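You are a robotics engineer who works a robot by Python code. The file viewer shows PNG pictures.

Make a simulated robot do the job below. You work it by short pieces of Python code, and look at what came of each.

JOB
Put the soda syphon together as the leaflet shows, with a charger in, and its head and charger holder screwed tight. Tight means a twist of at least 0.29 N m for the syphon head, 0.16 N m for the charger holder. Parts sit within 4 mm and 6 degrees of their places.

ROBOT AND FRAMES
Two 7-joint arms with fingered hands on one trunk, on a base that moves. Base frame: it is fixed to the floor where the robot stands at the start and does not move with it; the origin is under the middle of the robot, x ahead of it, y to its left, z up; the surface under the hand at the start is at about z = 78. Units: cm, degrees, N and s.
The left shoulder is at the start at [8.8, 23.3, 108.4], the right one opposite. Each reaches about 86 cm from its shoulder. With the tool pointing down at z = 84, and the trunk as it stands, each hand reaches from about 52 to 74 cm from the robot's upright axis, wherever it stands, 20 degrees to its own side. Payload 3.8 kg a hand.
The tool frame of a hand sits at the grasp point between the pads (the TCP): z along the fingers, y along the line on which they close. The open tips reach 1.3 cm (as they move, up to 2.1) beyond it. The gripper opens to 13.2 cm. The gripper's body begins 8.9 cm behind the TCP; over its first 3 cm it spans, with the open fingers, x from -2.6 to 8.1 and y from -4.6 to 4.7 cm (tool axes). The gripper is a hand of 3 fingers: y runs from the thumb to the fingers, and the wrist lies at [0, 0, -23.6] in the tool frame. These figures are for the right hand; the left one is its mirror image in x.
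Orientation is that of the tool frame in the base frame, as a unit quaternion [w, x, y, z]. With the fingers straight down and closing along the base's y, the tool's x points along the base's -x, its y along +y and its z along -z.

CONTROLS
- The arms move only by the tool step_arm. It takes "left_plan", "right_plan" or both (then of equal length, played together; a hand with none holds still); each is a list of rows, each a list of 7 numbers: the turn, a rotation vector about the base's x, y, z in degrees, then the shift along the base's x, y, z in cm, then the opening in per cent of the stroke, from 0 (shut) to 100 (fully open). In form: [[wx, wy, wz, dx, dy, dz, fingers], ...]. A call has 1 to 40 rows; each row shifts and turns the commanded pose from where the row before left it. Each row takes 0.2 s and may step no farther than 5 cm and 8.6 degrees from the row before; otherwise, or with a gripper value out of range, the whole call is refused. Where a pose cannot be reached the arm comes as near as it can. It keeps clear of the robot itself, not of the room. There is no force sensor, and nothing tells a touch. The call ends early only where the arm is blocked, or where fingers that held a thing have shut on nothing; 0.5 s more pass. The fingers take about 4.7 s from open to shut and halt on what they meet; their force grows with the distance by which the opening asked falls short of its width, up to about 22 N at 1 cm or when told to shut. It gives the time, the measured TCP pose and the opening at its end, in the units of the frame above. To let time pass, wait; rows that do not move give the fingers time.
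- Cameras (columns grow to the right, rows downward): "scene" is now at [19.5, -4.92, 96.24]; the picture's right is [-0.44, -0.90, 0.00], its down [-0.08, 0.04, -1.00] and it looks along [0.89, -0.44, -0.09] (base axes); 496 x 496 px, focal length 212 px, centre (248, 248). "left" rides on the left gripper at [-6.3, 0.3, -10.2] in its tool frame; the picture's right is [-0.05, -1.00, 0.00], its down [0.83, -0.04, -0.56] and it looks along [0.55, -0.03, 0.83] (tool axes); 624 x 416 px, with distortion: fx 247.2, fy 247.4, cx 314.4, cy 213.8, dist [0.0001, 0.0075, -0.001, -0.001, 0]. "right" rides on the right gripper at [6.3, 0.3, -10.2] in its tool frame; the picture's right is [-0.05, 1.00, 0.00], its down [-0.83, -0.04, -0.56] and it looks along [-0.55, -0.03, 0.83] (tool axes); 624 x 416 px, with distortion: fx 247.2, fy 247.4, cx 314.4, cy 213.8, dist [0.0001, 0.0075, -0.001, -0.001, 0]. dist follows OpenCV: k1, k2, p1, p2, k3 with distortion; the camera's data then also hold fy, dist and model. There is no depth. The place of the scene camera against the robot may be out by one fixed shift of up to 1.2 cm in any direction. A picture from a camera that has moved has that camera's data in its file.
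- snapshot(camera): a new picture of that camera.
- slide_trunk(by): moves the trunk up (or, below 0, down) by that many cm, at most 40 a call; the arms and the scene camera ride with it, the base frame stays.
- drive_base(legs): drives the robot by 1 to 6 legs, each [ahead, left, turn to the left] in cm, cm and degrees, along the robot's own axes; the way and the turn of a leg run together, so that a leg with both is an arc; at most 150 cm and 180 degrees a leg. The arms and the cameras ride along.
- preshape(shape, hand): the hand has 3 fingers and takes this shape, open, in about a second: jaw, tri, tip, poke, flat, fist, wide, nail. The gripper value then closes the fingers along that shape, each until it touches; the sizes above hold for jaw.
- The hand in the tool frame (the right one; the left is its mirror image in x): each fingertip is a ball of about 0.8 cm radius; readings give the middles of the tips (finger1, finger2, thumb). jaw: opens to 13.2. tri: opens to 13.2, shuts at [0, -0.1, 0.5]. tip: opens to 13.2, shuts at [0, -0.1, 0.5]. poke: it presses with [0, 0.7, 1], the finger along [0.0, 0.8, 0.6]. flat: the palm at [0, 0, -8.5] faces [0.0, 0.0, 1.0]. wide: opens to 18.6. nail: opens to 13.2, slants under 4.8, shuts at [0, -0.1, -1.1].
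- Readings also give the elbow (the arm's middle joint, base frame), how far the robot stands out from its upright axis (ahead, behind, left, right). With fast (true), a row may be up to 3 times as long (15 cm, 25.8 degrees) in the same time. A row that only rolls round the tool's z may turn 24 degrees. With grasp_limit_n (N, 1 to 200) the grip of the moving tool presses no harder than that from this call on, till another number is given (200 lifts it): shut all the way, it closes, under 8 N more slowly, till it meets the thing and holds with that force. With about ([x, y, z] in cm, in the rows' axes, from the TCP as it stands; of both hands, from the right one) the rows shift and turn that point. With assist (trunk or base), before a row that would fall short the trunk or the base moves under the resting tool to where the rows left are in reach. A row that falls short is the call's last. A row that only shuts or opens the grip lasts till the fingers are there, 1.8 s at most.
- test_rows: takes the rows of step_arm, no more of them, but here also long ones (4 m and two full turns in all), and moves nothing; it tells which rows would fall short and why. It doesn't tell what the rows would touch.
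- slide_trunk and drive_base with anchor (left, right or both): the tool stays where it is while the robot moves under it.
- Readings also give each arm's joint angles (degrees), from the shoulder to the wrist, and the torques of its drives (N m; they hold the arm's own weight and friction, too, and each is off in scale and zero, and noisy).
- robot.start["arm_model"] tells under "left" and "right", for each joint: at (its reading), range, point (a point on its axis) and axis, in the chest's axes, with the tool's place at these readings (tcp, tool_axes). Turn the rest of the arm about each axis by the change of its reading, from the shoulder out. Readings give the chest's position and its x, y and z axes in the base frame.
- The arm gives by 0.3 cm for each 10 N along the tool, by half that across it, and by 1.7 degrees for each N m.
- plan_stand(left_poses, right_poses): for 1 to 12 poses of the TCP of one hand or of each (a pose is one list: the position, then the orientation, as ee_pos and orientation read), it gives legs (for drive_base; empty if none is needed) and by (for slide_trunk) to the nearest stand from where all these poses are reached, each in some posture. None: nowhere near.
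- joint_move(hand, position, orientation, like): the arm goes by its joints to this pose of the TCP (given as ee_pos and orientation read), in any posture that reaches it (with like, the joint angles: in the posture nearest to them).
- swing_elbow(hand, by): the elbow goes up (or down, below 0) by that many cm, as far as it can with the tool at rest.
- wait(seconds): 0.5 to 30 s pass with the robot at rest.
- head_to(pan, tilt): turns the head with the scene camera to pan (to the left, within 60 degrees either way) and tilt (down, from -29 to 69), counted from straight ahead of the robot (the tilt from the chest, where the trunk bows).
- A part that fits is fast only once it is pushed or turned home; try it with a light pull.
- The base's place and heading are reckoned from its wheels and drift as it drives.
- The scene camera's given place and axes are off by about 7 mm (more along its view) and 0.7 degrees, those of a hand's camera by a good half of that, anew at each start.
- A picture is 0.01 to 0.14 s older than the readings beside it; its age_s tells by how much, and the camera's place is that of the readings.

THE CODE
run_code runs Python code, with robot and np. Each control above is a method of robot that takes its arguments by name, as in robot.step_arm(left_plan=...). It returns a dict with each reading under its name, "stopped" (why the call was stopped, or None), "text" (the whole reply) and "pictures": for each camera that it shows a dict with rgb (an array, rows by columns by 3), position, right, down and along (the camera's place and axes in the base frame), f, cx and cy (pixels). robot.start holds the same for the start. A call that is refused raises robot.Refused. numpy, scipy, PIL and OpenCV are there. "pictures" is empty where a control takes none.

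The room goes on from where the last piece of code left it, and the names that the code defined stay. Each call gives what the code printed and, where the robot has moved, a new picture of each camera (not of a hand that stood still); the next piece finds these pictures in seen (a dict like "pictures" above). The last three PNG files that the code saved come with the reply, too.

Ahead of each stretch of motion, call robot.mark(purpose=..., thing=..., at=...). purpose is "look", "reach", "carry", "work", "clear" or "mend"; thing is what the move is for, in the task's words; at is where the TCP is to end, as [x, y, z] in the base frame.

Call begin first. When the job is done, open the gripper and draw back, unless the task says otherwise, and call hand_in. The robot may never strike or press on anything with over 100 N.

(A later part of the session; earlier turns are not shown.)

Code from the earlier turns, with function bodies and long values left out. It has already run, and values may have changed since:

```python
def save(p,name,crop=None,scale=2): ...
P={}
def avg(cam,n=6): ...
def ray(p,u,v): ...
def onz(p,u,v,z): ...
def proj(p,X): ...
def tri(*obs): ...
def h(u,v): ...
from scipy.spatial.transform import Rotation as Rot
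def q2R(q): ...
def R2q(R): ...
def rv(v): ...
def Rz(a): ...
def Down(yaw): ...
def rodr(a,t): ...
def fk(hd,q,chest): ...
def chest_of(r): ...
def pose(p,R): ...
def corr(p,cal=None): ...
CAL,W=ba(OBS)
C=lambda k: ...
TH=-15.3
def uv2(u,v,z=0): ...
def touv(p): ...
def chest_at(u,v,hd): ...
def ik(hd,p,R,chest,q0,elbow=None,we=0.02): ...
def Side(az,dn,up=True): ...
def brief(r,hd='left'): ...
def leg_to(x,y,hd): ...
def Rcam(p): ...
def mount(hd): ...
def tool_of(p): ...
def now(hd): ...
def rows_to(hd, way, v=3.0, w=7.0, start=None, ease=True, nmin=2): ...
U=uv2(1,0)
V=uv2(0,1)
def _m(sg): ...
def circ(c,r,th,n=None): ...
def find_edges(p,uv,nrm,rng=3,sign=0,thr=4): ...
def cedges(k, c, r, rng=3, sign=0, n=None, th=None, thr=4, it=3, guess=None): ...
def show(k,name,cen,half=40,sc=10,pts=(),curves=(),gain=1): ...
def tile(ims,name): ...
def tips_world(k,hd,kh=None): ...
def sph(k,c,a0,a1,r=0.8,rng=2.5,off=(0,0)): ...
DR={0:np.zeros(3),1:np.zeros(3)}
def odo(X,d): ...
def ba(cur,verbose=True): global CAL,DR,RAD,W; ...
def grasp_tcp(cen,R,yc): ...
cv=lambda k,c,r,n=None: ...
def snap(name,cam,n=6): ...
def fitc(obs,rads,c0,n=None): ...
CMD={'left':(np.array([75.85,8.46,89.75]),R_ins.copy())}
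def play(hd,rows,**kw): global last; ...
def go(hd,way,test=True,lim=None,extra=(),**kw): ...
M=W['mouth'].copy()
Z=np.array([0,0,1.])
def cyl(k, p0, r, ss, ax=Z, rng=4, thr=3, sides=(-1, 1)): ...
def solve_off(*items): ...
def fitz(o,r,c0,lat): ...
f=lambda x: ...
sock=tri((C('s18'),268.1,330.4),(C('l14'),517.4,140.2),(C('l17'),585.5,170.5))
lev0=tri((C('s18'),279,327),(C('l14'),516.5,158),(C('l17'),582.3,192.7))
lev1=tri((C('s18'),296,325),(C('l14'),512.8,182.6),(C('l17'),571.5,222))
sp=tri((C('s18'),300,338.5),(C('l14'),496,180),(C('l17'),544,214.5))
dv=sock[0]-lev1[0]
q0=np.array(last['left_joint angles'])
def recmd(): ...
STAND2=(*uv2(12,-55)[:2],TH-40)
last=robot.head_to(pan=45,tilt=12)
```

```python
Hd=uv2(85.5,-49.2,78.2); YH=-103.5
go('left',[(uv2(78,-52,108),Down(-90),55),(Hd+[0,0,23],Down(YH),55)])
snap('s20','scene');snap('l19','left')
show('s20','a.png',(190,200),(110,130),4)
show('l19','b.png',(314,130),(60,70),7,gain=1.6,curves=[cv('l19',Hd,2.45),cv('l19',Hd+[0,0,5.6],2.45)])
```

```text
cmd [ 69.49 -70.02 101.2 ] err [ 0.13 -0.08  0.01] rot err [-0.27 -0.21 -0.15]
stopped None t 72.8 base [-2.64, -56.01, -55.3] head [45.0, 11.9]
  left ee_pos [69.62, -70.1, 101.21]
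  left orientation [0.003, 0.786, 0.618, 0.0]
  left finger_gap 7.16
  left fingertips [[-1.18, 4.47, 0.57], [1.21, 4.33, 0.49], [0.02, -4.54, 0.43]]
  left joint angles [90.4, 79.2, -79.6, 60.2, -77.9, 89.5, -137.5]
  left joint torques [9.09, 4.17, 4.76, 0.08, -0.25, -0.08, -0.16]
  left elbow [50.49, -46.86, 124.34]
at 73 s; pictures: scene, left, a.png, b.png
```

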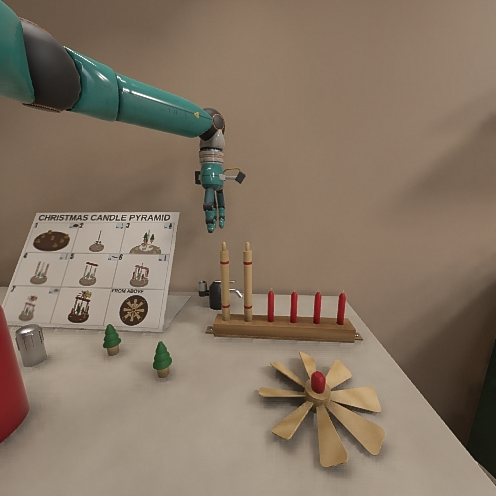

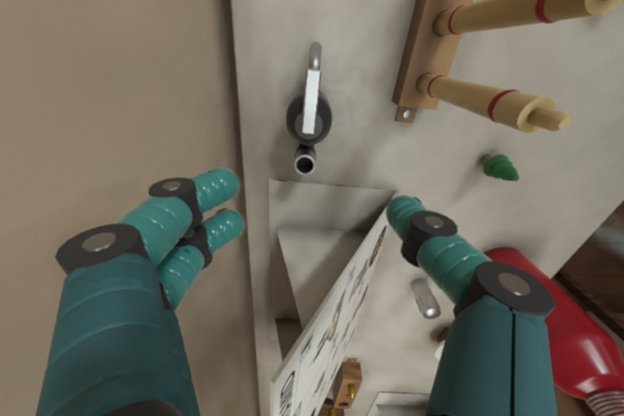

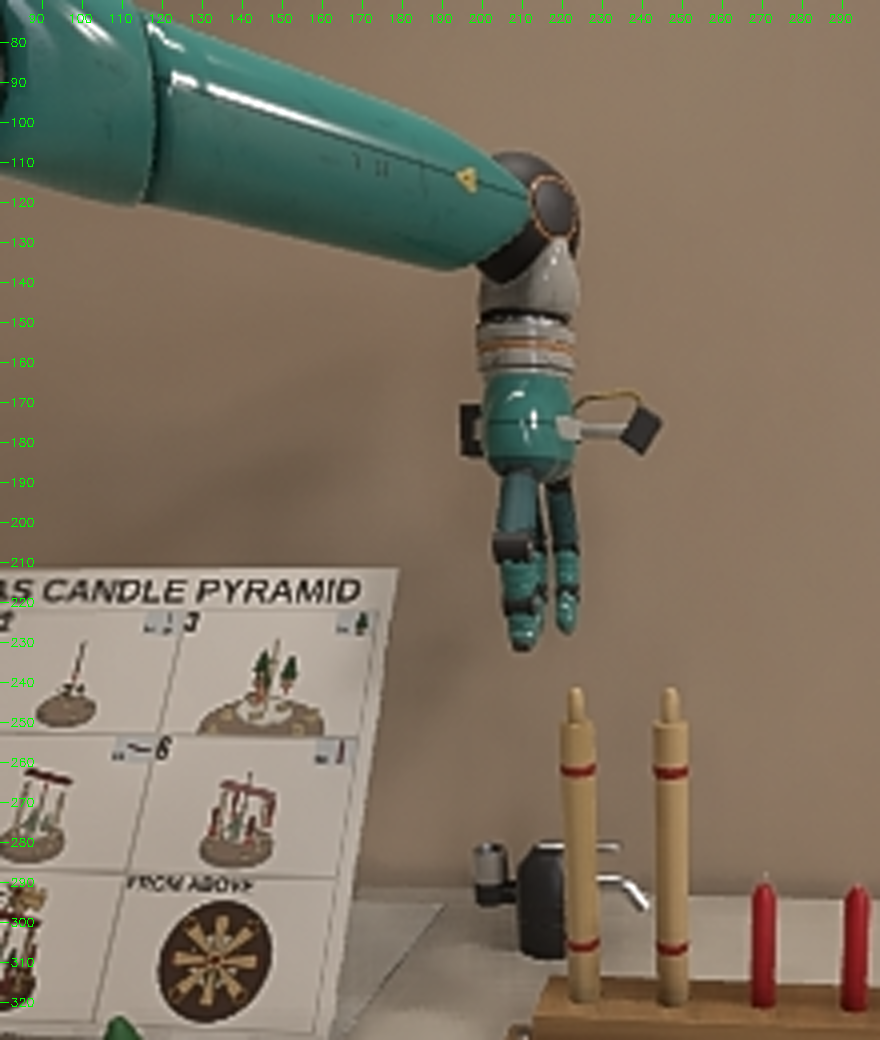

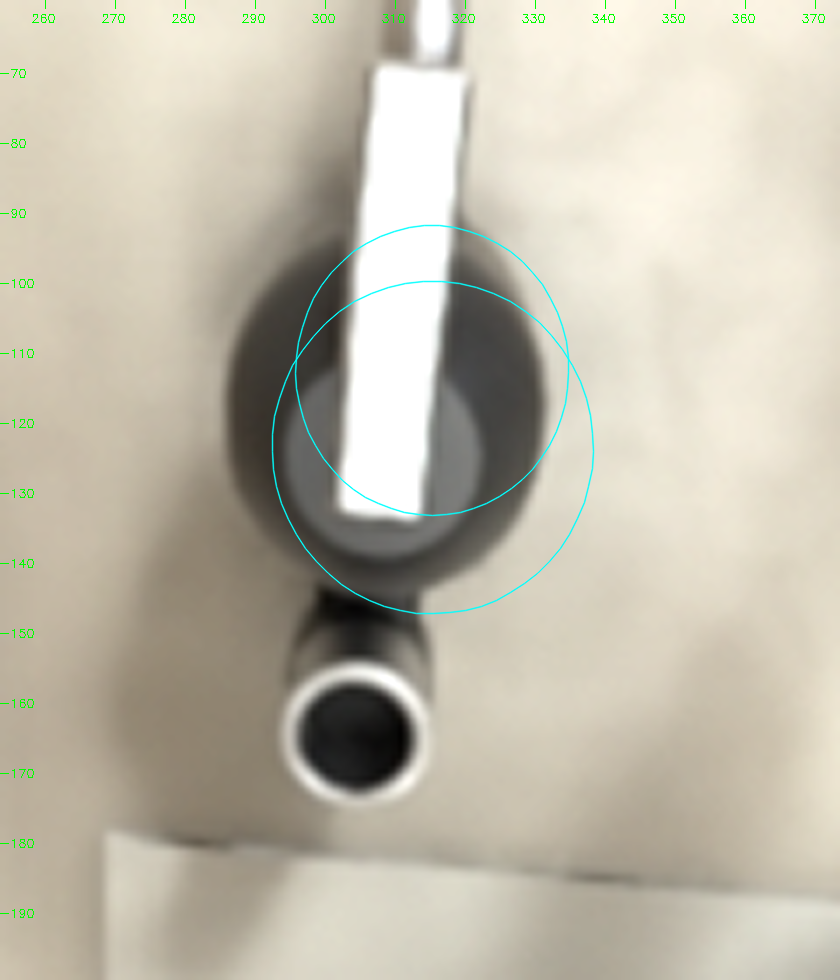

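```python
os_=cedges('l19',Hd+Rz(76.5)@[4.1,0,7.1],0.95,sign=1,guess=(304.6,165),rng=2)
S=tri((C('l19'),*os_['cen']),(C('s20'),202,281.3)); print('socket',S)
top=onz(C('l19'),308.5,125.5,S[0][2]); print('top',top,touv(top))
dv=S[0]-onz(C('l19'),314,69,S[0][2]+.3); print('dir',np.degrees(np.arctan2(dv[1],dv[0])),np.linalg.norm(S[0]-top))
ob=cedges('l19',np.r_[top[:2],83.8],2.45,sign=1,rng=2,th=np.radians(76.5+np.r_[np.arange(-100,-30,5.),np.arange(35,105,5.)]))
print(onz(C('l19'),*ob['cen'],83.8))
print('back edge',touv(onz(C('l19'),235,80,78.2)),touv(onz(C('l19'),241,160,78.2)))
print('leaflet top',touv(tri((C('l19'),272,383),(C('s20'),179,212))[0]))
save(P['l19'],'a.png')
```

```text
l19 shift [-9.15 -1.35] r 0.912 n 48 rms 0.1
socket (array([ 71.45, -66.16,  85.13]), [0.15, 0.15])
top [ 70.13 -70.39  85.13] [ 86.21 -49.39  85.13]
dir 72.59871541368067 4.433672067932582
l19 shift [-0.31 -0.76] r 2.415 n 28 rms 0.14
[ 70.14 -70.47  83.8 ]
back edge [ 95.18 -52.13  78.2 ] [ 95.34 -42.26  78.2 ]
leaflet top [ 87.29 -39.32 104.52]
at 73 s; pictures: a.png
```

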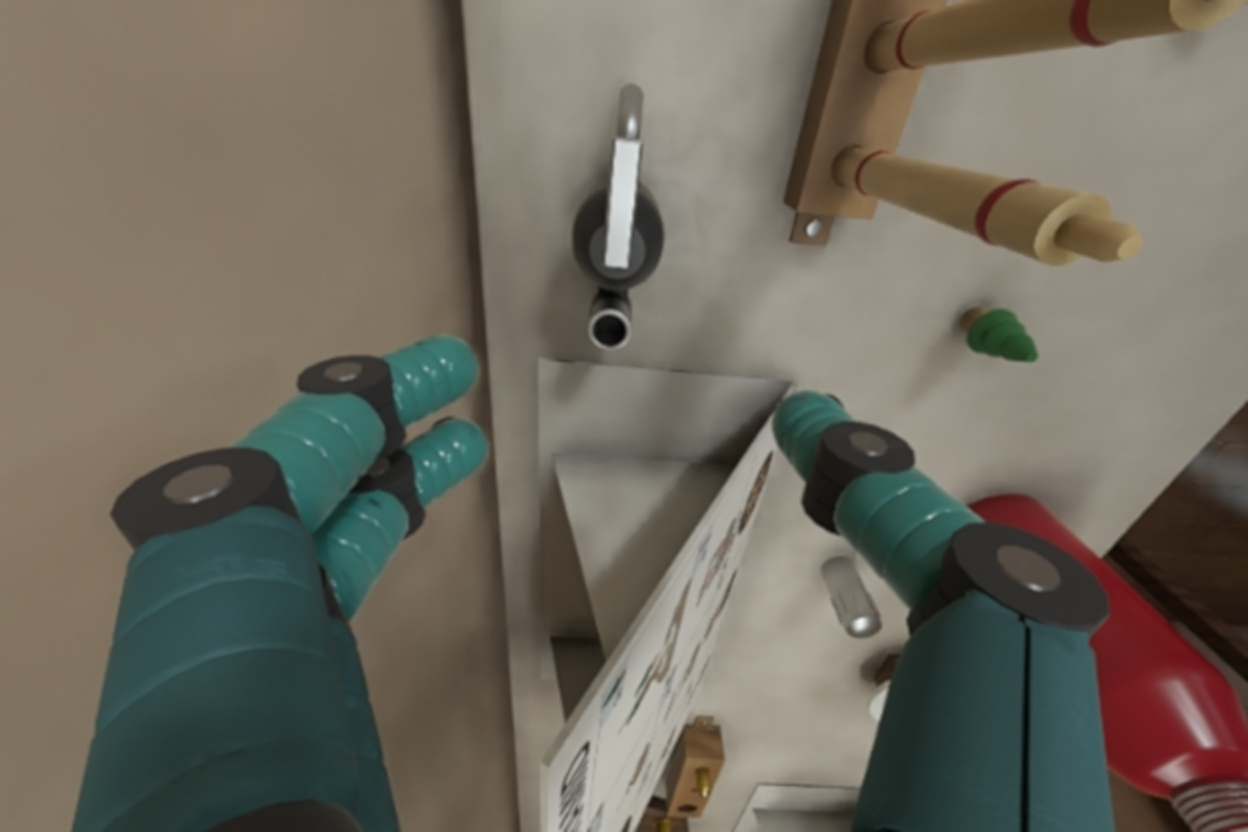

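```python
Hd=np.array([70.14,-70.43,78.2]);YH=-107.4;Rh=Down(YH)
g_h=grasp_tcp(Hd+[0,0,3.6],Rh,0.1)
go('left',[(g_h+[0,0,8],Rh,52),(g_h,Rh,52)],v=2.2)
snap('s21','scene');snap('l20','left')
show('s21','a.png',(190,230),(100,110),4)
os2=cedges('l20',S[0],0.91,sign=1,rng=3)
ob=cedges('l20',np.r_[Hd[:2],83.8],2.42,sign=1,rng=3,th=np.radians(72.6+np.r_[np.arange(-100,-30,5.),np.arange(35,105,5.)]))
show('l20','b.png',(314,215),(110,110),4,[os2['e'],ob['e']],gain=1.4)
p20,R20=tool_of(P['l20']); print(R20.T@(fitc([ob],[2.42],Hd+[0,0,5.6])-p20),R20.T@(fitc([os2],[.91],S[0])-p20))
print(tri((C('l19'),*os_['cen']),(C('l20'),*os2['cen'])))
```

```text
STOPPED stopped in row 11 (left hand): the arm was blocked; the commanded pose is now the measured one
cmd [ 70.04 -70.4   82.26] err [0.22 0.36 3.07] rot err [ 0.32  2.66 -0.51]
stopped stopped in row 11 (left hand): the arm was blocked; the commanded pose is now the measured one t 75.4 base [-2.63, -56.04, -55.4] head [45.0, 11.9]
  left ee_pos [70.26, -70.04, 85.33]
  left orientation [-0.016, 0.808, 0.588, -0.017]
  left finger_gap 6.9
  left fingertips [[-1.19, 4.26, 0.44], [1.19, 4.15, 0.4], [0.05, -4.25, 0.6]]
  left joint angles [74.9, 68.7, -78.9, 48.5, -76.4, 76.7, -148.3]
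  left joint torques [9.58, 6.57, 3.57, -0.79, -0.22, 0.05, -0.21]
  left elbow [50.74, -49.99, 116.32]
l20 shift [ 1.79 -3.51] r 0.809 n 11 rms 0.35
l20 shift [-0. -0.] r 2.472 n 1 rms 0.0
[-0.48  0.02  1.7 ] [ 5.22 -0.3   1.86]
(array([ 71.39, -66.23,  84.95]), [0.07, 0.07])
at 76 s; pictures: scene, left, a.png, b.png
```

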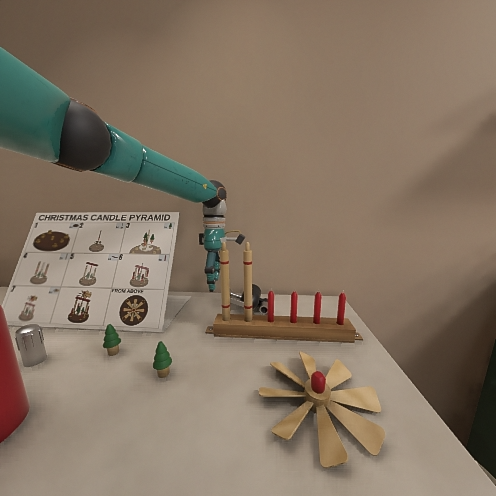

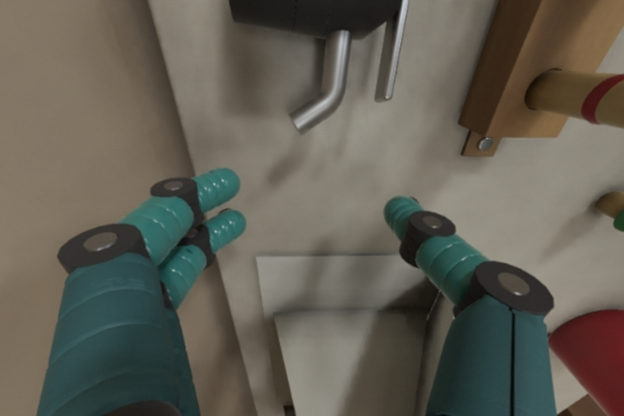

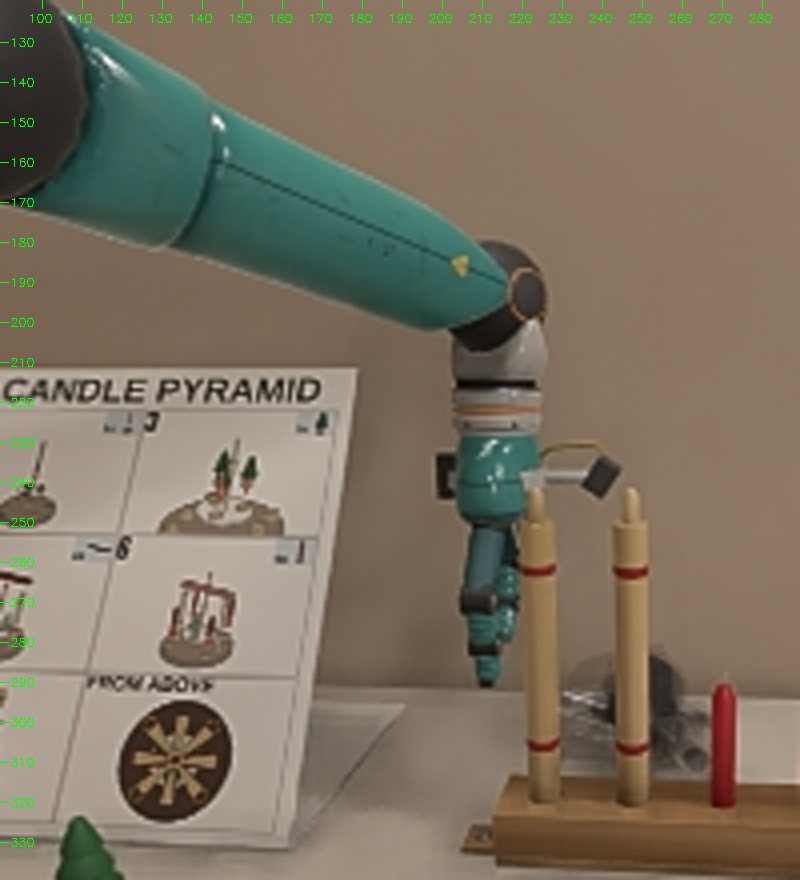

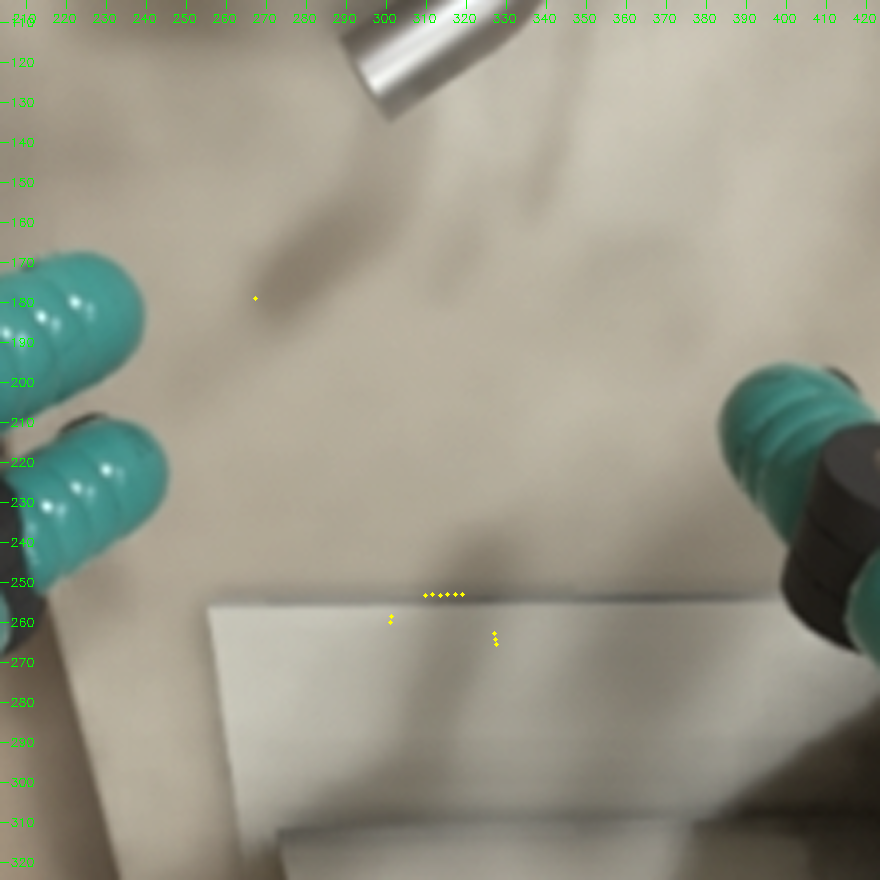

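```python
print(last['text'])
recmd(); print(CMD['left'])
snap('s22','scene');snap('l21','left')
show('s22','a.png',(235,280),(70,55),9,gain=1.3)
save(P['l21'],'b.png')
print(P['s20']['position'],P['s22']['position'],P['s20']['along'],P['s22']['along'],P['s20']['st']['chest position'])
print(np.array(rows_to('left',[(g_h+[0,0,8],Rh,52),(g_h,Rh,52)],v=2.2,start=P['l19']['cmd']['left'])))
```

```text
time_s: 75.4
left_ee_pos: [70.26, -70.04, 85.33]
left_orientation: [-0.016, 0.808, 0.588, -0.017]
left_finger_gap: 6.9
left_shape: jaw
left_fingertips: [[-1.19, 4.26, 0.44], [1.19, 4.15, 0.4], [0.05, -4.25, 0.6]]
left_joint angles: [74.9, 68.7, -78.9, 48.5, -76.4, 76.7, -148.3]
left_joint torques: [9.58, 6.57, 3.57, -0.79, -0.22, 0.05, -0.21]
left_elbow: [50.74, -49.99, 116.32]
right_ee_pos: [-22.73, -104.78, 116.54]
right_orientation: [0.0, 0.465, 0.885, -0.001]
right_finger_gap: 13.19
right_shape: jaw
right_fingertips: [[1.16, 7.42, 0.45], [-1.21, 7.4, 0.49], [0.02, -7.46, 0.31]]
right_joint angles: [-23.7, 105.4, 64.5, 107.9, -64.0, 112.6, 119.4]
right_joint torques: [4.66, 9.56, 4.93, -1.6, 0.04, -0.06, 0.0]
right_elbow: [-45.84, -90.54, 127.69]
left joints allow a turn about the tool's z of: [20.0, -320.0]
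trunk travel left (down, up): [-47.3, 0.9]
robot x, y, heading: [-2.63, -56.04, -55.4]
stands out: [59.8, 28.0, 58.7, 62.0]
chest position: [-3.32, -55.78, 117.48]
chest axes: [[0.5568, -0.8124, -0.1735], [0.8249, 0.5653, 0.0004], [0.0978, -0.1433, 0.9848]]
head pan, tilt: [45.0, 11.9]
stopped in row 11 (left hand): the arm was blocked; the commanded pose is now the measured one
(array([ 70.32, -70.02,  85.41]), array([[ 0.31,  0.95, -0.04],
       [ 0.95, -0.31,  0.01],
       [-0.01, -0.04, -1.  ]]))
[ 14.33 -67.31 107.94] [ 14.34 -67.32 107.93] [ 0.96 -0.18 -0.21] [ 0.96 -0.18 -0.21] [-3.37, -55.64, 117.64]
[[ 0.   -0.   -0.25  0.06 -0.04 -0.69 52.  ]
 [ 0.   -0.   -0.52  0.11 -0.08 -1.46 52.  ]
 [ 0.   -0.   -0.74  0.15 -0.1  -2.09 52.  ]
 [ 0.   -0.   -0.74  0.12 -0.08 -2.09 52.  ]
 [ 0.   -0.   -0.74  0.08 -0.06 -2.09 52.  ]
 [ 0.   -0.   -0.74  0.04 -0.03 -2.09 52.  ]
 [ 0.   -0.   -0.15  0.   -0.   -2.09 52.  ]
 [ 0.    0.    0.    0.    0.   -2.09 52.  ]
 [ 0.    0.    0.    0.    0.   -2.09 52.  ]
 [ 0.    0.    0.    0.    0.   -1.47 52.  ]
 [ 0.    0.    0.    0.    0.   -0.69 52.  ]]
at 76 s; pictures: a.png, b.png
```

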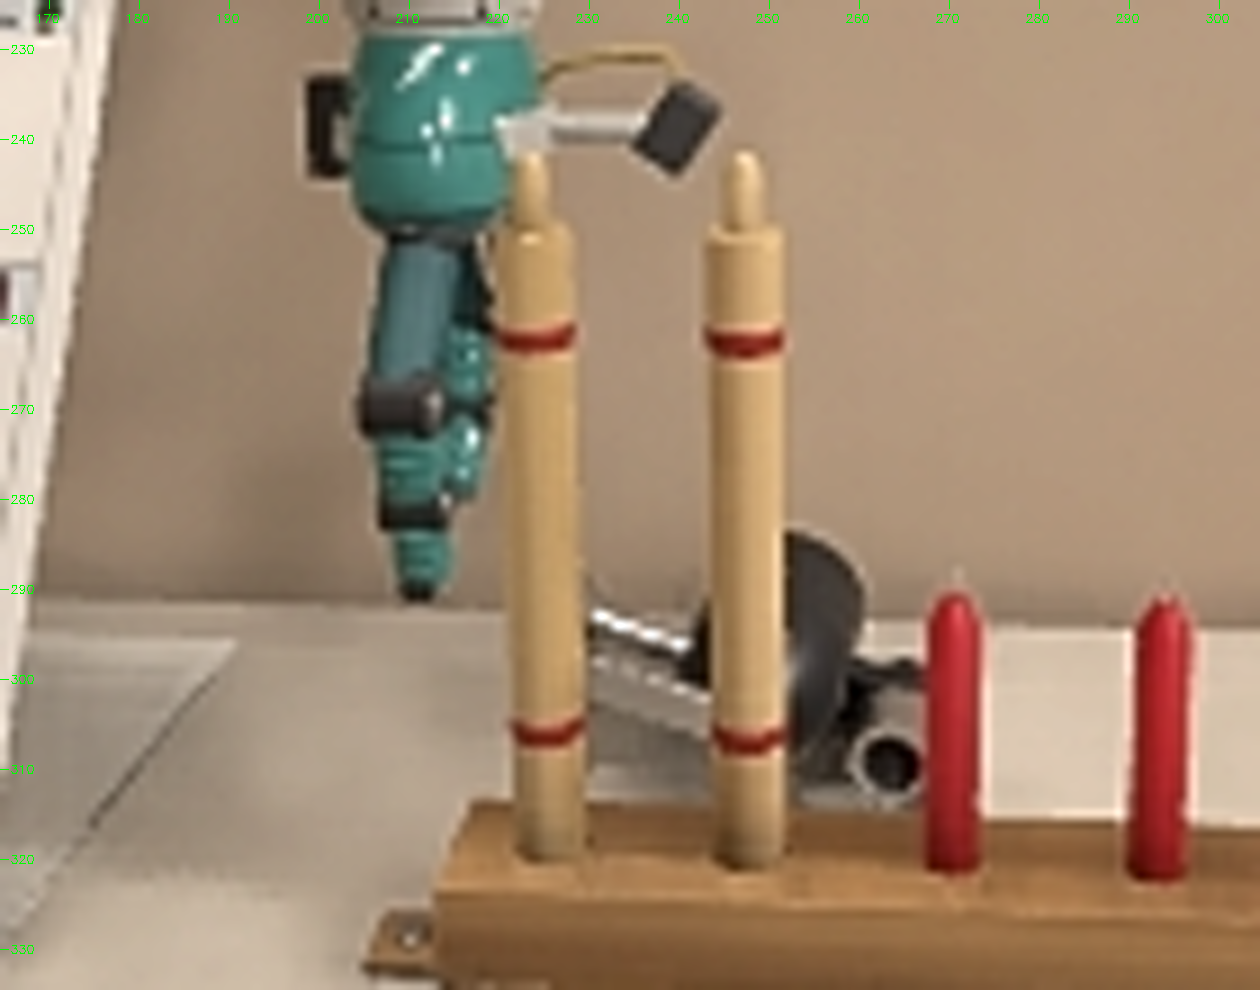

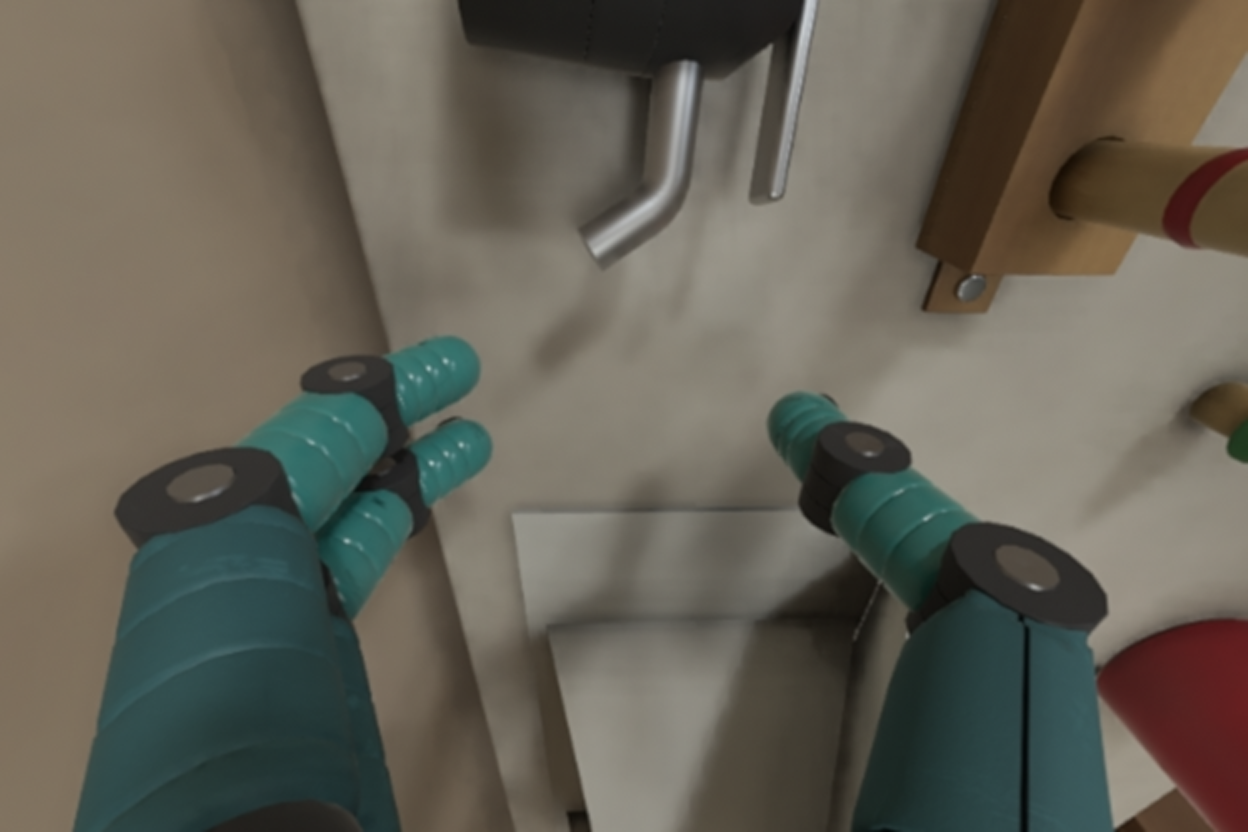

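```python
snap('s23','scene');snap('l22','left')
print('still?',np.abs(P['l22']['rgb'].astype(float)-P['l21']['rgb']).max(),np.abs(P['s23']['rgb'].astype(float)-P['s22']['rgb']).max())
print('base corner',touv(onz(C('l21'),*h(468,40),80.7)),'body edge',touv(onz(C('l21'),*h(650,78),80.7)),touv(onz(C('l21'),*h(722,78),80.7)))
print('spout root',touv(tri((C('l21'),*h(680,65)),(C('s22'),241.5,297.5))[0]),'tip',touv(onz(C('l21'),*h(592,249),82.8)))
print('socket top',touv(onz(C('s22'),263.5,309.5,79.35)))
print('plate corner',touv(tri((C('l21'),*h(513,513)),(C('l19'),*h(539,358)))[0]),tri((C('l21'),*h(513,513)),(C('l19'),*h(539,358)))[1])
print('posts',touv(tri((C('l19'),*h(1132,241)),(C('s22'),224,241.5))[0]),'rack screw',touv(tri((C('l21'),*h(971,287)),(C('l19'),*h(813,229)),(C('s22'),210.5,328.5))[0]))
d=np.abs(P['s20']['rgb'].astype(float)-P['s22']['rgb']); save(np.clip(d*3,0,255),'a.png')
```

```text
still? 16.0 3.0
base corner [ 89.91 -56.58  80.7 ] body edge [ 85.66 -55.92  80.7 ] [ 83.89 -55.93  80.7 ]
spout root [ 84.99 -56.16  81.15] tip [ 87.14 -52.42  82.8 ]
socket top [ 81.94 -62.27  79.35]
plate corner [ 91.29 -39.97  78.8 ] [0.09, 0.09]
posts [ 74.11 -53.89  98.96] rack screw [ 74.03 -50.03  78.49]
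at 76 s; pictures: a.png
```

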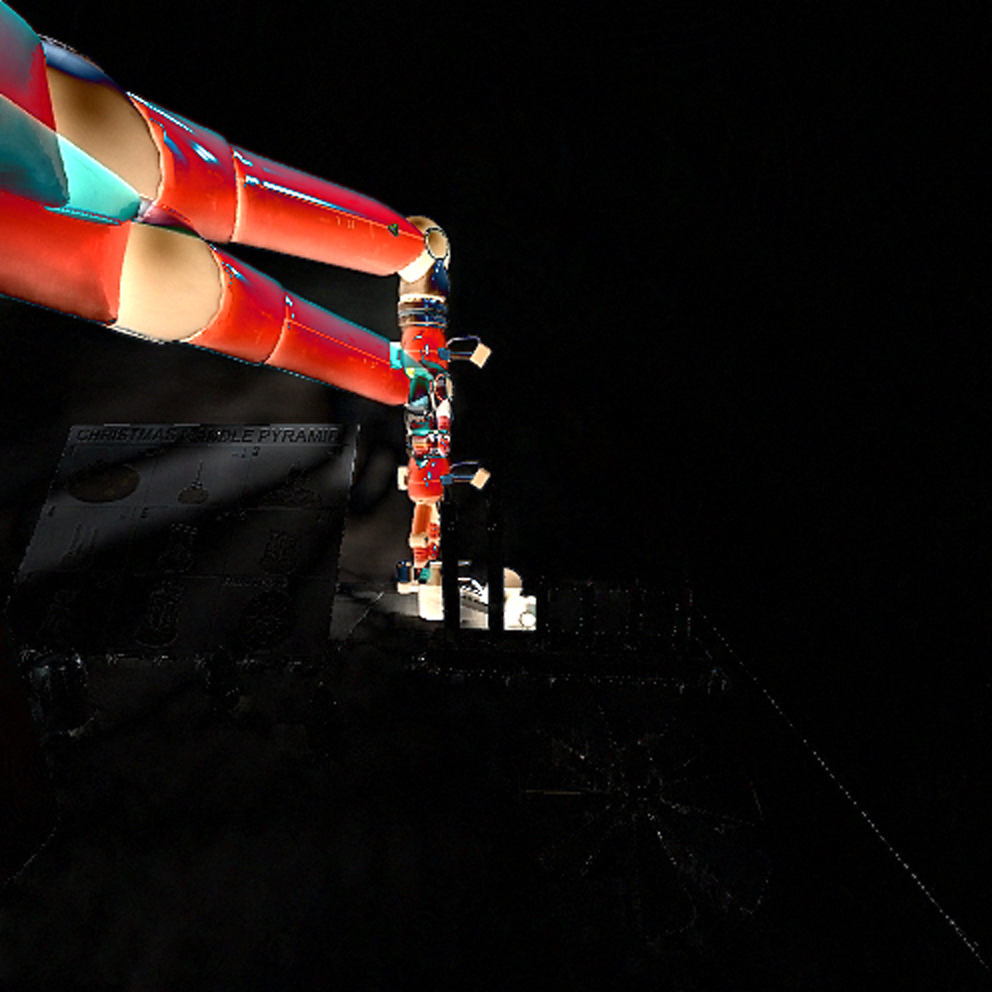

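```python
def torob(X,k):
    x,y,hd=P[k]['st']['robot x, y, heading']; return Rz(-hd)@(X-[x,y,0])
X,e=tri((C('l7'),*h(190,195)),(C('l2'),*h(630,517)),(C('l14'),151,120)); print('prong',torob(X,'l7'),e)
X,e=tri((C('l7'),*h(345,150)),(C('l2'),*h(628,403)),(C('l14'),192,100)); print('knee',torob(X,'l7'),e)
for z in [80,85,90,95]: print(z,torob(onz(C('l2'),*h(690,590),z),'l2'),torob(onz(C('l2'),*h(660,540),z),'l2'))
def frame(y,z):
    z=np.array(z,float)/np.linalg.norm(z); y=np.array(y,float)-z*(z@y); y/=np.linalg.norm(y); return np.array([np.cross(y,z),y,z]).T
be=np.radians(12); Rs=frame(-V,-V*np.sin(be)-Z*np.cos(be))
q0=np.array(last['left_joint angles']); q0[6]=120
for st in [(12,-55,-40),(14,-66,-47),(13,-66,-50)]:
    q,e,pts=ik('left',uv2(87.9,-58.9,81.2),Rs,chest_at(st[0],st[1],TH+st[2]),q0); print(st,q.round(),round(e,2),'elbow',touv(pts[3]),'wr',touv(pts[5]))
qs=np.array([60,60,-40,110,0,0,-90.])
for st in [(-5,-30,-10),(-5,-40,0),(0,-45,0),(5,-50,0),(-5,-11,-15),(0,-25,-25),(5,-45,-20),(-3,-20,-15)]:
    ch=chest_at(st[0],st[1],TH+st[2]); sh=touv(fk('left',q0,ch)[2][1]); az0=np.degrees(np.arctan2(-24.3-sh[1],49.8-sh[0]))
    for da in [-20,-40]:
        q,e,pts=ik('left',np.r_[M[:2],104],Side(TH+az0+da,0,False),ch,qs,elbow=uv2(sh[0],sh[1]+25,110))
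        print(st,round(az0+da),q.round(),round(e,2),'elbow',touv(pts[3]).round(),'wr',touv(pts[5]).round(),'cam',(np.array(st[:2])+Rz(st[2])[:2,0]*21).round())
```

```text
prong [ 2.13 -8.51 75.06] [1.28, 1.94, 1.1]
knee [ 1.   -9.42 45.2 ] [1.02, 0.12, 1.09]
80 [ -8.99 -19.08  80.  ] [  1.01 -13.88  80.  ]
85 [ -2.66 -17.83  85.  ] [  6.26 -13.2   85.  ]
90 [  3.66 -16.59  90.  ] [ 11.51 -12.51  90.  ]
95 [  9.99 -15.34  95.  ] [ 16.76 -11.82  95.  ]
(12, -55, -40) [ 74.  52. -74.  27. -72.  69. 115.] 0.0 elbow [ 61.24 -42.65 111.79] wr [ 87.89 -53.99 104.32]
(14, -66, -47) [ 57.  85. -75.  62. -62.  57. 119.] 0.0 elbow [ 64.03 -41.07 116.89] wr [ 87.9  -53.99 104.32]
(13, -66, -50) [ 54.  87. -76.  61. -58.  56. 116.] 0.0 elbow [ 63.77 -42.13 117.42] wr [ 87.9  -53.99 104.32]
(-5, -30, -10) -40 [  41.   69.  -49.  127.  -32.  -33. -171.] 0.01 elbow [ 20.  18. 108.] wr [ 32.  -9. 104.] cam [ 16. -34.]
(-5, -30, -10) -60 [  36.   69.  -38.  114. -163.   -6.  -38.] 0.01 elbow [ 19.  19. 107.] wr [ 38.  -4. 104.] cam [ 16. -34.]
(-5, -40, 0) -29 [  42.   69.  -49.  124.  -31.  -32. -171.] 0.01 elbow [ 12.  11. 108.] wr [ 29. -13. 104.] cam [ 16. -40.]
(-5, -40, 0) -49 [  34.   64.  -32.  110.  -33.    7. -171.] 0.0 elbow [ 10.  11. 105.] wr [ 34.  -7. 104.] cam [ 16. -40.]
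(0, -45, 0) -24 [  26.   75.  -37.  134.  -33.  -36. -171.] 0.0 elbow [ 11.   9. 108.] wr [ 28. -15. 104.] cam [ 21. -45.]
(0, -45, 0) -44 [  18.   73.  -22.  120. -153.   -4.  -49.] 0.0 elbow [  9.   9. 107.] wr [ 33.  -8. 104.] cam [ 21. -45.]
(5, -50, 0) -17 [   3.   77.  -21.  141.  -37.  -39. -171.] 0.0 elbow [  8.   5. 108.] wr [ 27. -18. 104.] cam [ 26. -50.]
(5, -50, 0) -37 [  -4.   76.   -6.  128. -110.   -7.  -93.] 0.0 elbow [  6.   6. 109.] wr [ 31. -10. 104.] cam [ 26. -50.]
(-5, -11, -15) -58 [  61.   54.  -64.  113.  -30.  -27. -171.] 0.01 elbow [ 32.  25. 107.] wr [ 37.  -5. 104.] cam [ 15. -16.]
(-5, -11, -15) -78 [  52.   48.  -44.   98.  -48.   14. -159.] 0.01 elbow [ 30.  24. 103.] wr [ 45.  -2. 104.] cam [ 15. -16.]
(0, -25, -25) -48 [  13.   77.  -30.  141.  -37.  -38. -171.] 0.01 elbow [ 29.  22. 108.] wr [ 34.  -7. 104.] cam [ 19. -34.]
(0, -25, -25) -68 [   3.   72.  -11.  128. -163.   -3.  -42.] 0.0 elbow [ 26.  23. 106.] wr [ 41.  -3. 104.] cam [ 19. -34.]
(5, -45, -20) -21 [ -37.   79.    0.  143.  -67.  -47. -145.] 3.62 elbow [ 17.  10. 114.] wr [ 30. -14. 101.] cam [ 25. -52.]
(5, -45, -20) -41 [ -45.   65.   22.  140. -102.  -12. -107.] 0.0 elbow [ 10.   9. 112.] wr [ 32.  -9. 104.] cam [ 25. -52.]
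(-3, -20, -15) -51 [  49.   66.  -57.  126.  -32.  -32. -171.] 0.01 elbow [ 29.  23. 108.] wr [ 35.  -6. 104.] cam [ 17. -25.]
(-3, -20, -15) -71 [  37.   60.  -35.  113.  -53.   10. -153.] 0.01 elbow [ 26.  23. 103.] wr [ 42.  -2. 104.] cam [ 17. -25.]
at 76 s; pictures: none, as the robot has not moved
```

```python
robot.mark(purpose='mend',thing='syphon head',at=[float(x) for x in uv2(87.9,-58.9,81.2)])
r=go('left',[(uv2(85.5,-49,94),Down(-107),None),(uv2(84,-48.5,102),Down(-95),None),(uv2(79,-43,107),Down(10),50)],v=2,w=8)
if r and not r['stopped']:
    last=robot.drive_base(legs=[leg_to(*uv2(14,-66)[:2],TH-47)]); brief(last)
    CUR=3; DR[3]=np.zeros(3); recmd(); print(touv(CMD['left'][0]))
    r=go('left',[(uv2(84,-56.5,103),Down(TH+180),None)],w=8)
    last=robot.head_to(pan=57,tilt=15)
    snap('s24','scene');snap('l23','left')
    save(P['s24'],'a.png');save(P['l23'],'b.png')
```

```text
cmd [ 64.85 -62.32 107.  ] err [ 0.14  0.15 -0.07] rot err [ 0.03 -0.34 -0.02]
stopped None t 81.9 base [-2.64, -56.01, -55.3] head [45.0, 11.9]
  left ee_pos [64.99, -62.17, 106.93]
  left orientation [0.003, -0.087, 0.996, 0.0]
  left finger_gap 6.67
  left fingertips [[-1.19, 4.23, 0.56], [1.18, 4.08, 0.54], [-0.02, -4.26, 0.41]]
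  left joint angles [91.7, 96.9, -76.2, 82.3, -75.5, 94.4, -17.6]
  left joint torques [6.1, 3.26, 5.62, -0.39, -0.19, -0.01, -0.26]
  left elbow [48.7, -37.29, 127.62]
stopped None t 83.6 base [-4.18, -67.85, -62.9] head [45.0, 11.9]
  left ee_pos [62.52, -82.09, 106.89]
  left orientation [0.002, -0.026, 1.0, 0.001]
  left finger_gap 6.67
  left fingertips [[-1.19, 4.23, 0.56], [1.18, 4.08, 0.54], [-0.02, -4.26, 0.41]]
  left joint angles [91.7, 96.9, -76.2, 82.3, -75.5, 94.4, -17.7]
  left joint torques [6.82, 3.21, 5.71, -0.48, -0.26, 0.18, -0.18]
  left elbow [49.61, -55.57, 127.4]
[ 81.98 -62.7  106.95]
cmd [ 66.11 -76.66 103.  ] err [ 0.14 -0.01  0.  ] rot err [0.14 0.21 0.01]
stopped None t 89.2 base [-4.19, -67.88, -62.9] head [45.0, 11.9]
  left ee_pos [66.25, -76.67, 103.0]
  left orientation [-0.001, 0.991, -0.133, -0.002]
  left finger_gap 6.67
  left fingertips [[-1.19, 4.23, 0.56], [1.18, 4.08, 0.54], [-0.02, -4.26, 0.41]]
  left joint angles [87.9, 102.2, -82.4, 80.5, -73.3, 87.1, 134.5]
  left joint torques [5.81, 3.32, 5.58, -1.08, -0.22, 0.09, -0.17]
  left elbow [48.99, -52.71, 127.77]
at 90 s; pictures: scene, right, left, a.png, b.png
```

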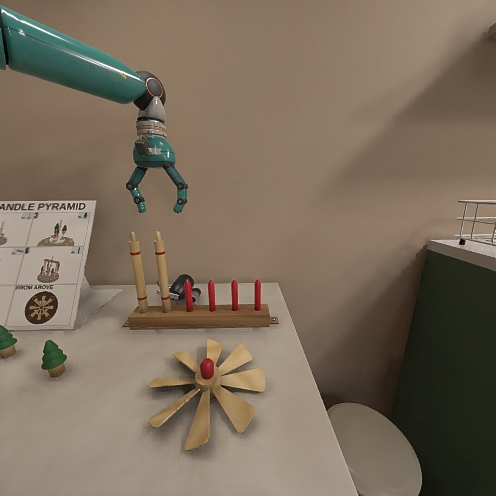

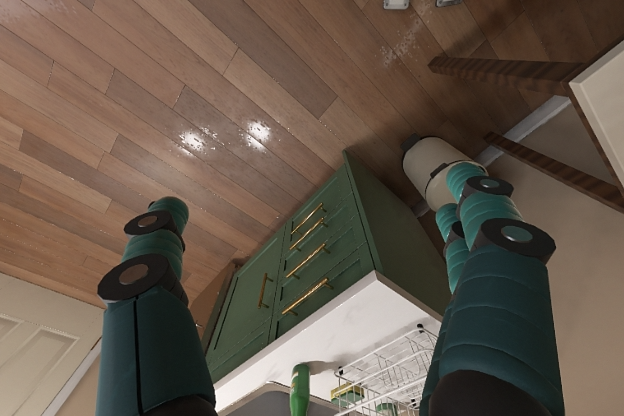

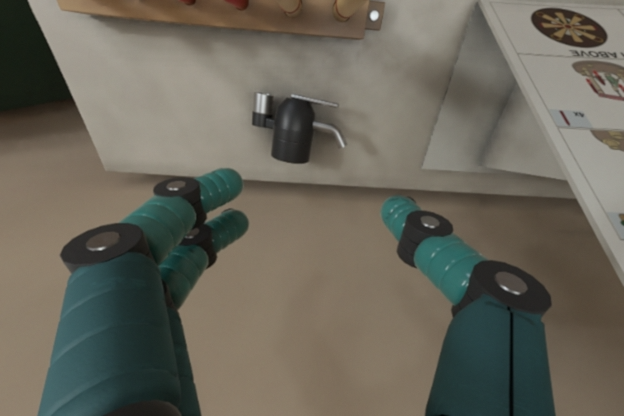

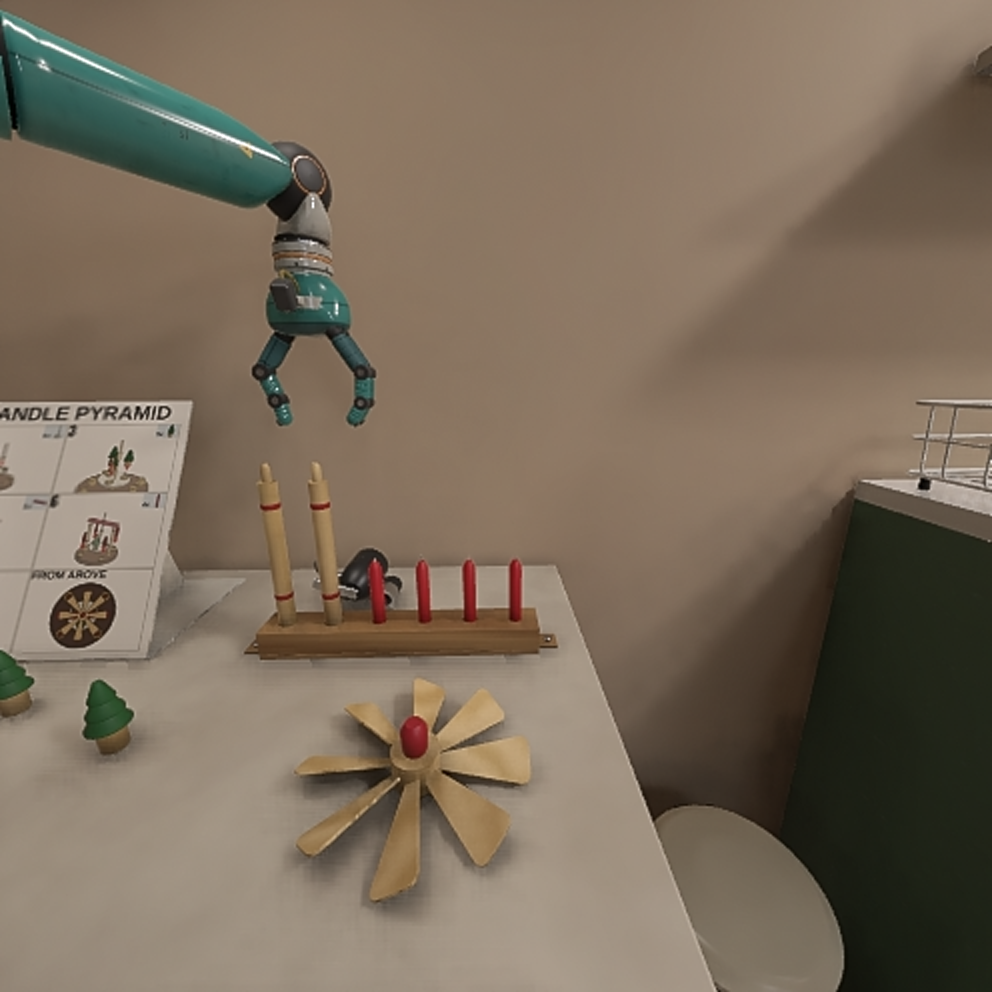

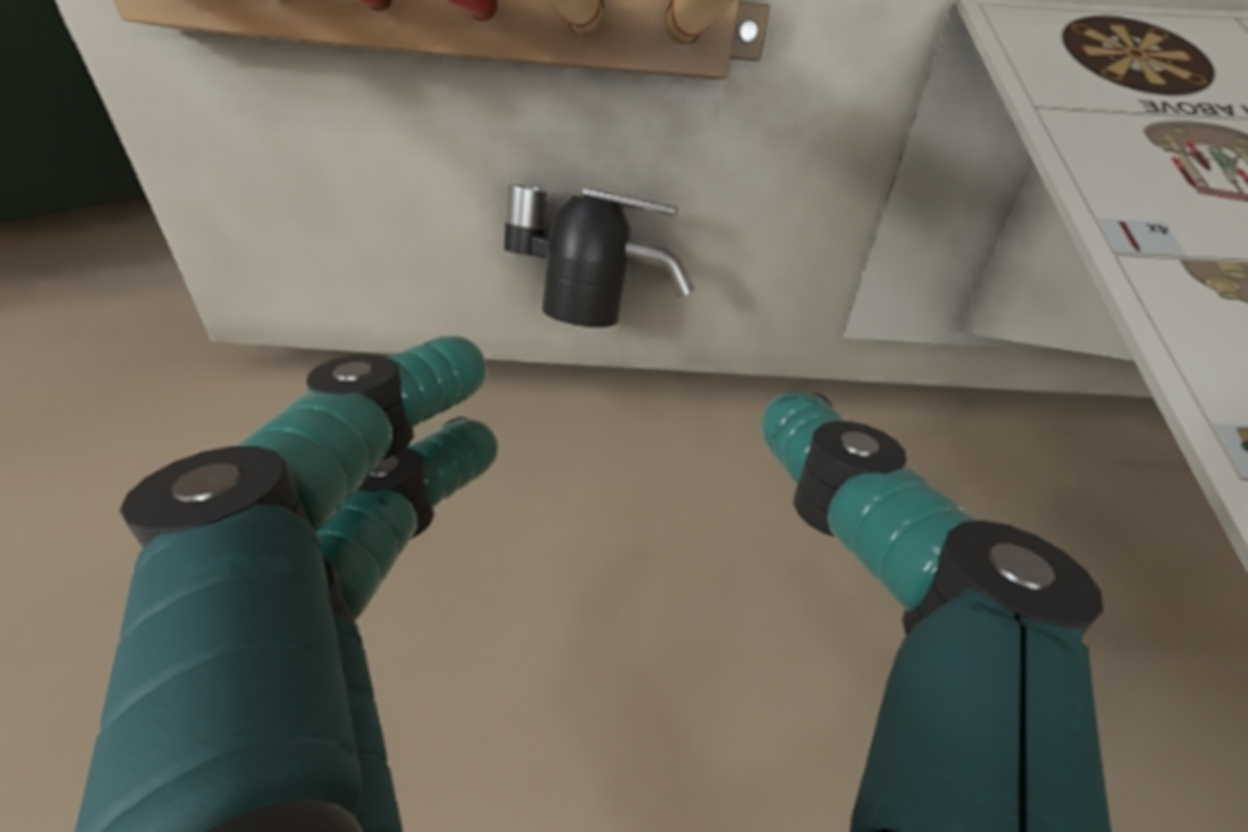

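```python
def head_curves(k,o,R,extra=()):
    p=C(k); L=[]; th=np.linspace(0,2*np.pi,50)
    for c,r in [([0,0,0],2.42),([0,0,5.5],2.42),([0,0,7.0],1.5),([4.35,0,6.85],1.1),([4.35,0,3.0],1.1)]+list(extra): L.append(proj(p,o+circ(np.array(c,float),r,th)@R.T))
    for pl in [[[.8,.6,7.3],[-5.4,.6,7.4],[-5.4,-.6,7.4],[.8,-.6,7.3],[.8,.6,7.3]],[[-2.4,0,5],[-4.8,0,5],[-6.4,0,3.4]]]: L.append(proj(p,o+np.array(pl,float)@R.T))
    return L
def lying(u,v,yaw,roll,z=80.72):
    ax=Rz(yaw)@(-U); x=Rz(yaw)@(-V*np.cos(np.radians(roll)))-Z*np.sin(np.radians(roll))
    return uv2(u,v,z),np.array([x,np.cross(ax,x),ax]).T
print(touv(onz(C('l23'),*h(543,310),80.7)),touv(onz(C('l23'),*h(619,320),80.7)),touv(onz(C('l23'),*h(551,225),80.7)),touv(onz(C('l23'),*h(630,230),80.7)))
print('screw',touv(tri((C('l23'),*h(749,31)),(C('s24'),*h(255,645)))[0]),'back',touv(onz(C('l23'),*h(600,366),78.3)))
o,R=lying(89.6,-59.5,0,18)
tile([show('l23',None,(298,128),(55,45),9,gain=1.4,curves=head_curves('l23',o,R)),show('s24',None,(180,290),(30,25),12,gain=1.4,curves=head_curves('s24',o,R))],'a.png')
```

```text
[ 89.62 -61.93  80.7 ] [ 90.07 -56.77  80.7 ] [ 84.16 -61.18  80.7 ] [ 84.21 -56.31  80.7 ]
screw [ 74.05 -50.11  78.41] back [ 94.82 -58.12  78.3 ]
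at 90 s; pictures: a.png
```

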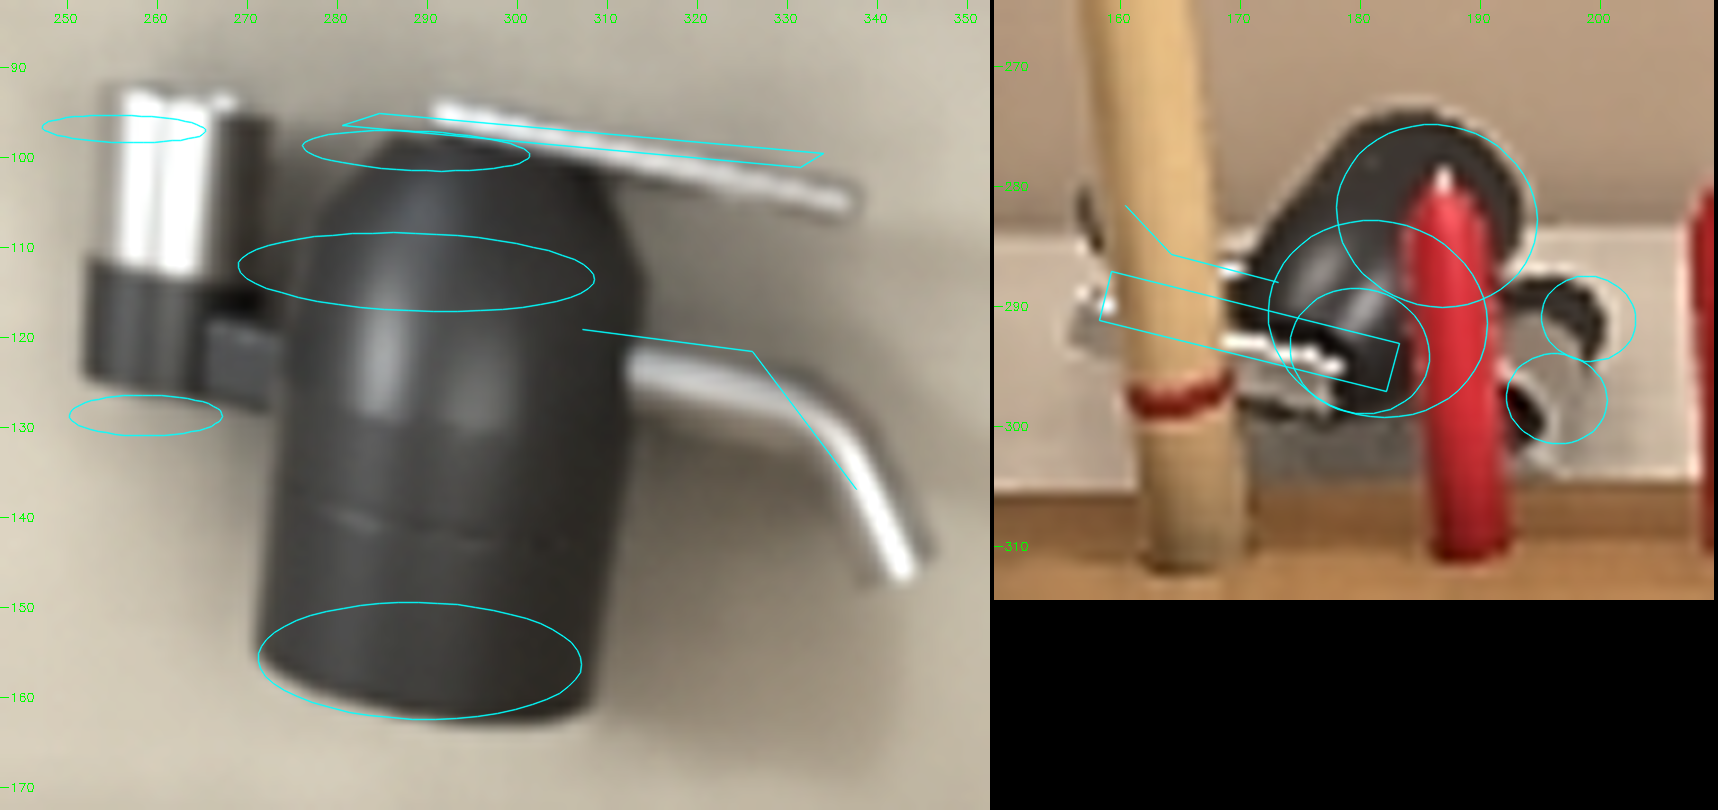

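```python
o,R=lying(89.65,-59.4,-6,18)
def side_grasp(o,R,beta=9,s_=1.7):
    ax=R[:,2]; hz=np.cross(Z,ax); hz/=np.linalg.norm(hz); hz*=np.sign(hz@R[:,0]); up=np.cross(hz,ax); up*=np.sign(up[2])
    b=np.radians(beta); Rg=frame(hz*np.cos(b)+up*np.sin(b),hz*np.sin(b)-up*np.cos(b))
    return grasp_tcp(o+ax*s_,Rg,-0.02),Rg
g_s,Rs=side_grasp(o,R); print(touv(g_s),touv(Rs[:,0]),touv(Rs[:,2]))
go('left',[(g_s-Rs[:,2]*15,Rs,47),(g_s-Rs[:,2]*6.5,Rs,45)],v=1.5)
snap('s25','scene');snap('l24','left')
tile([show('l24',None,(310,130),(85,65),6,gain=1.4,curves=head_curves('l24',o,R)),show('s25',None,(170,250),(50,65),6,gain=1.4,curves=head_curves('s25',o,R))],'a.png')
```

```text
[ 87.96 -59.17  81.18] [ 0.99 -0.1   0.  ] [-0.02 -0.16 -0.99]
cmd [ 69.6  -79.34  87.6 ] err [0.08 0.03 0.  ] rot err [0.36 0.   0.13]
stopped None t 93.3 base [-4.19, -67.88, -62.9] head [45.8, 14.9]
  left ee_pos [69.68, -79.31, 87.6]
  left orientation [0.074, 0.98, -0.183, -0.015]
  left finger_gap 6.04
  left fingertips [[-1.22, 3.76, 0.53], [1.23, 3.86, 0.45], [-0.03, -3.85, 0.39]]
  left joint angles [69.3, 90.3, -85.3, 65.2, -60.6, 64.1, 114.4]
  left joint torques [6.52, 7.27, 4.39, -1.28, -0.15, -0.09, -0.15]
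  left elbow [50.6, -56.95, 121.24]
at 93 s; pictures: scene, left, a.png
```

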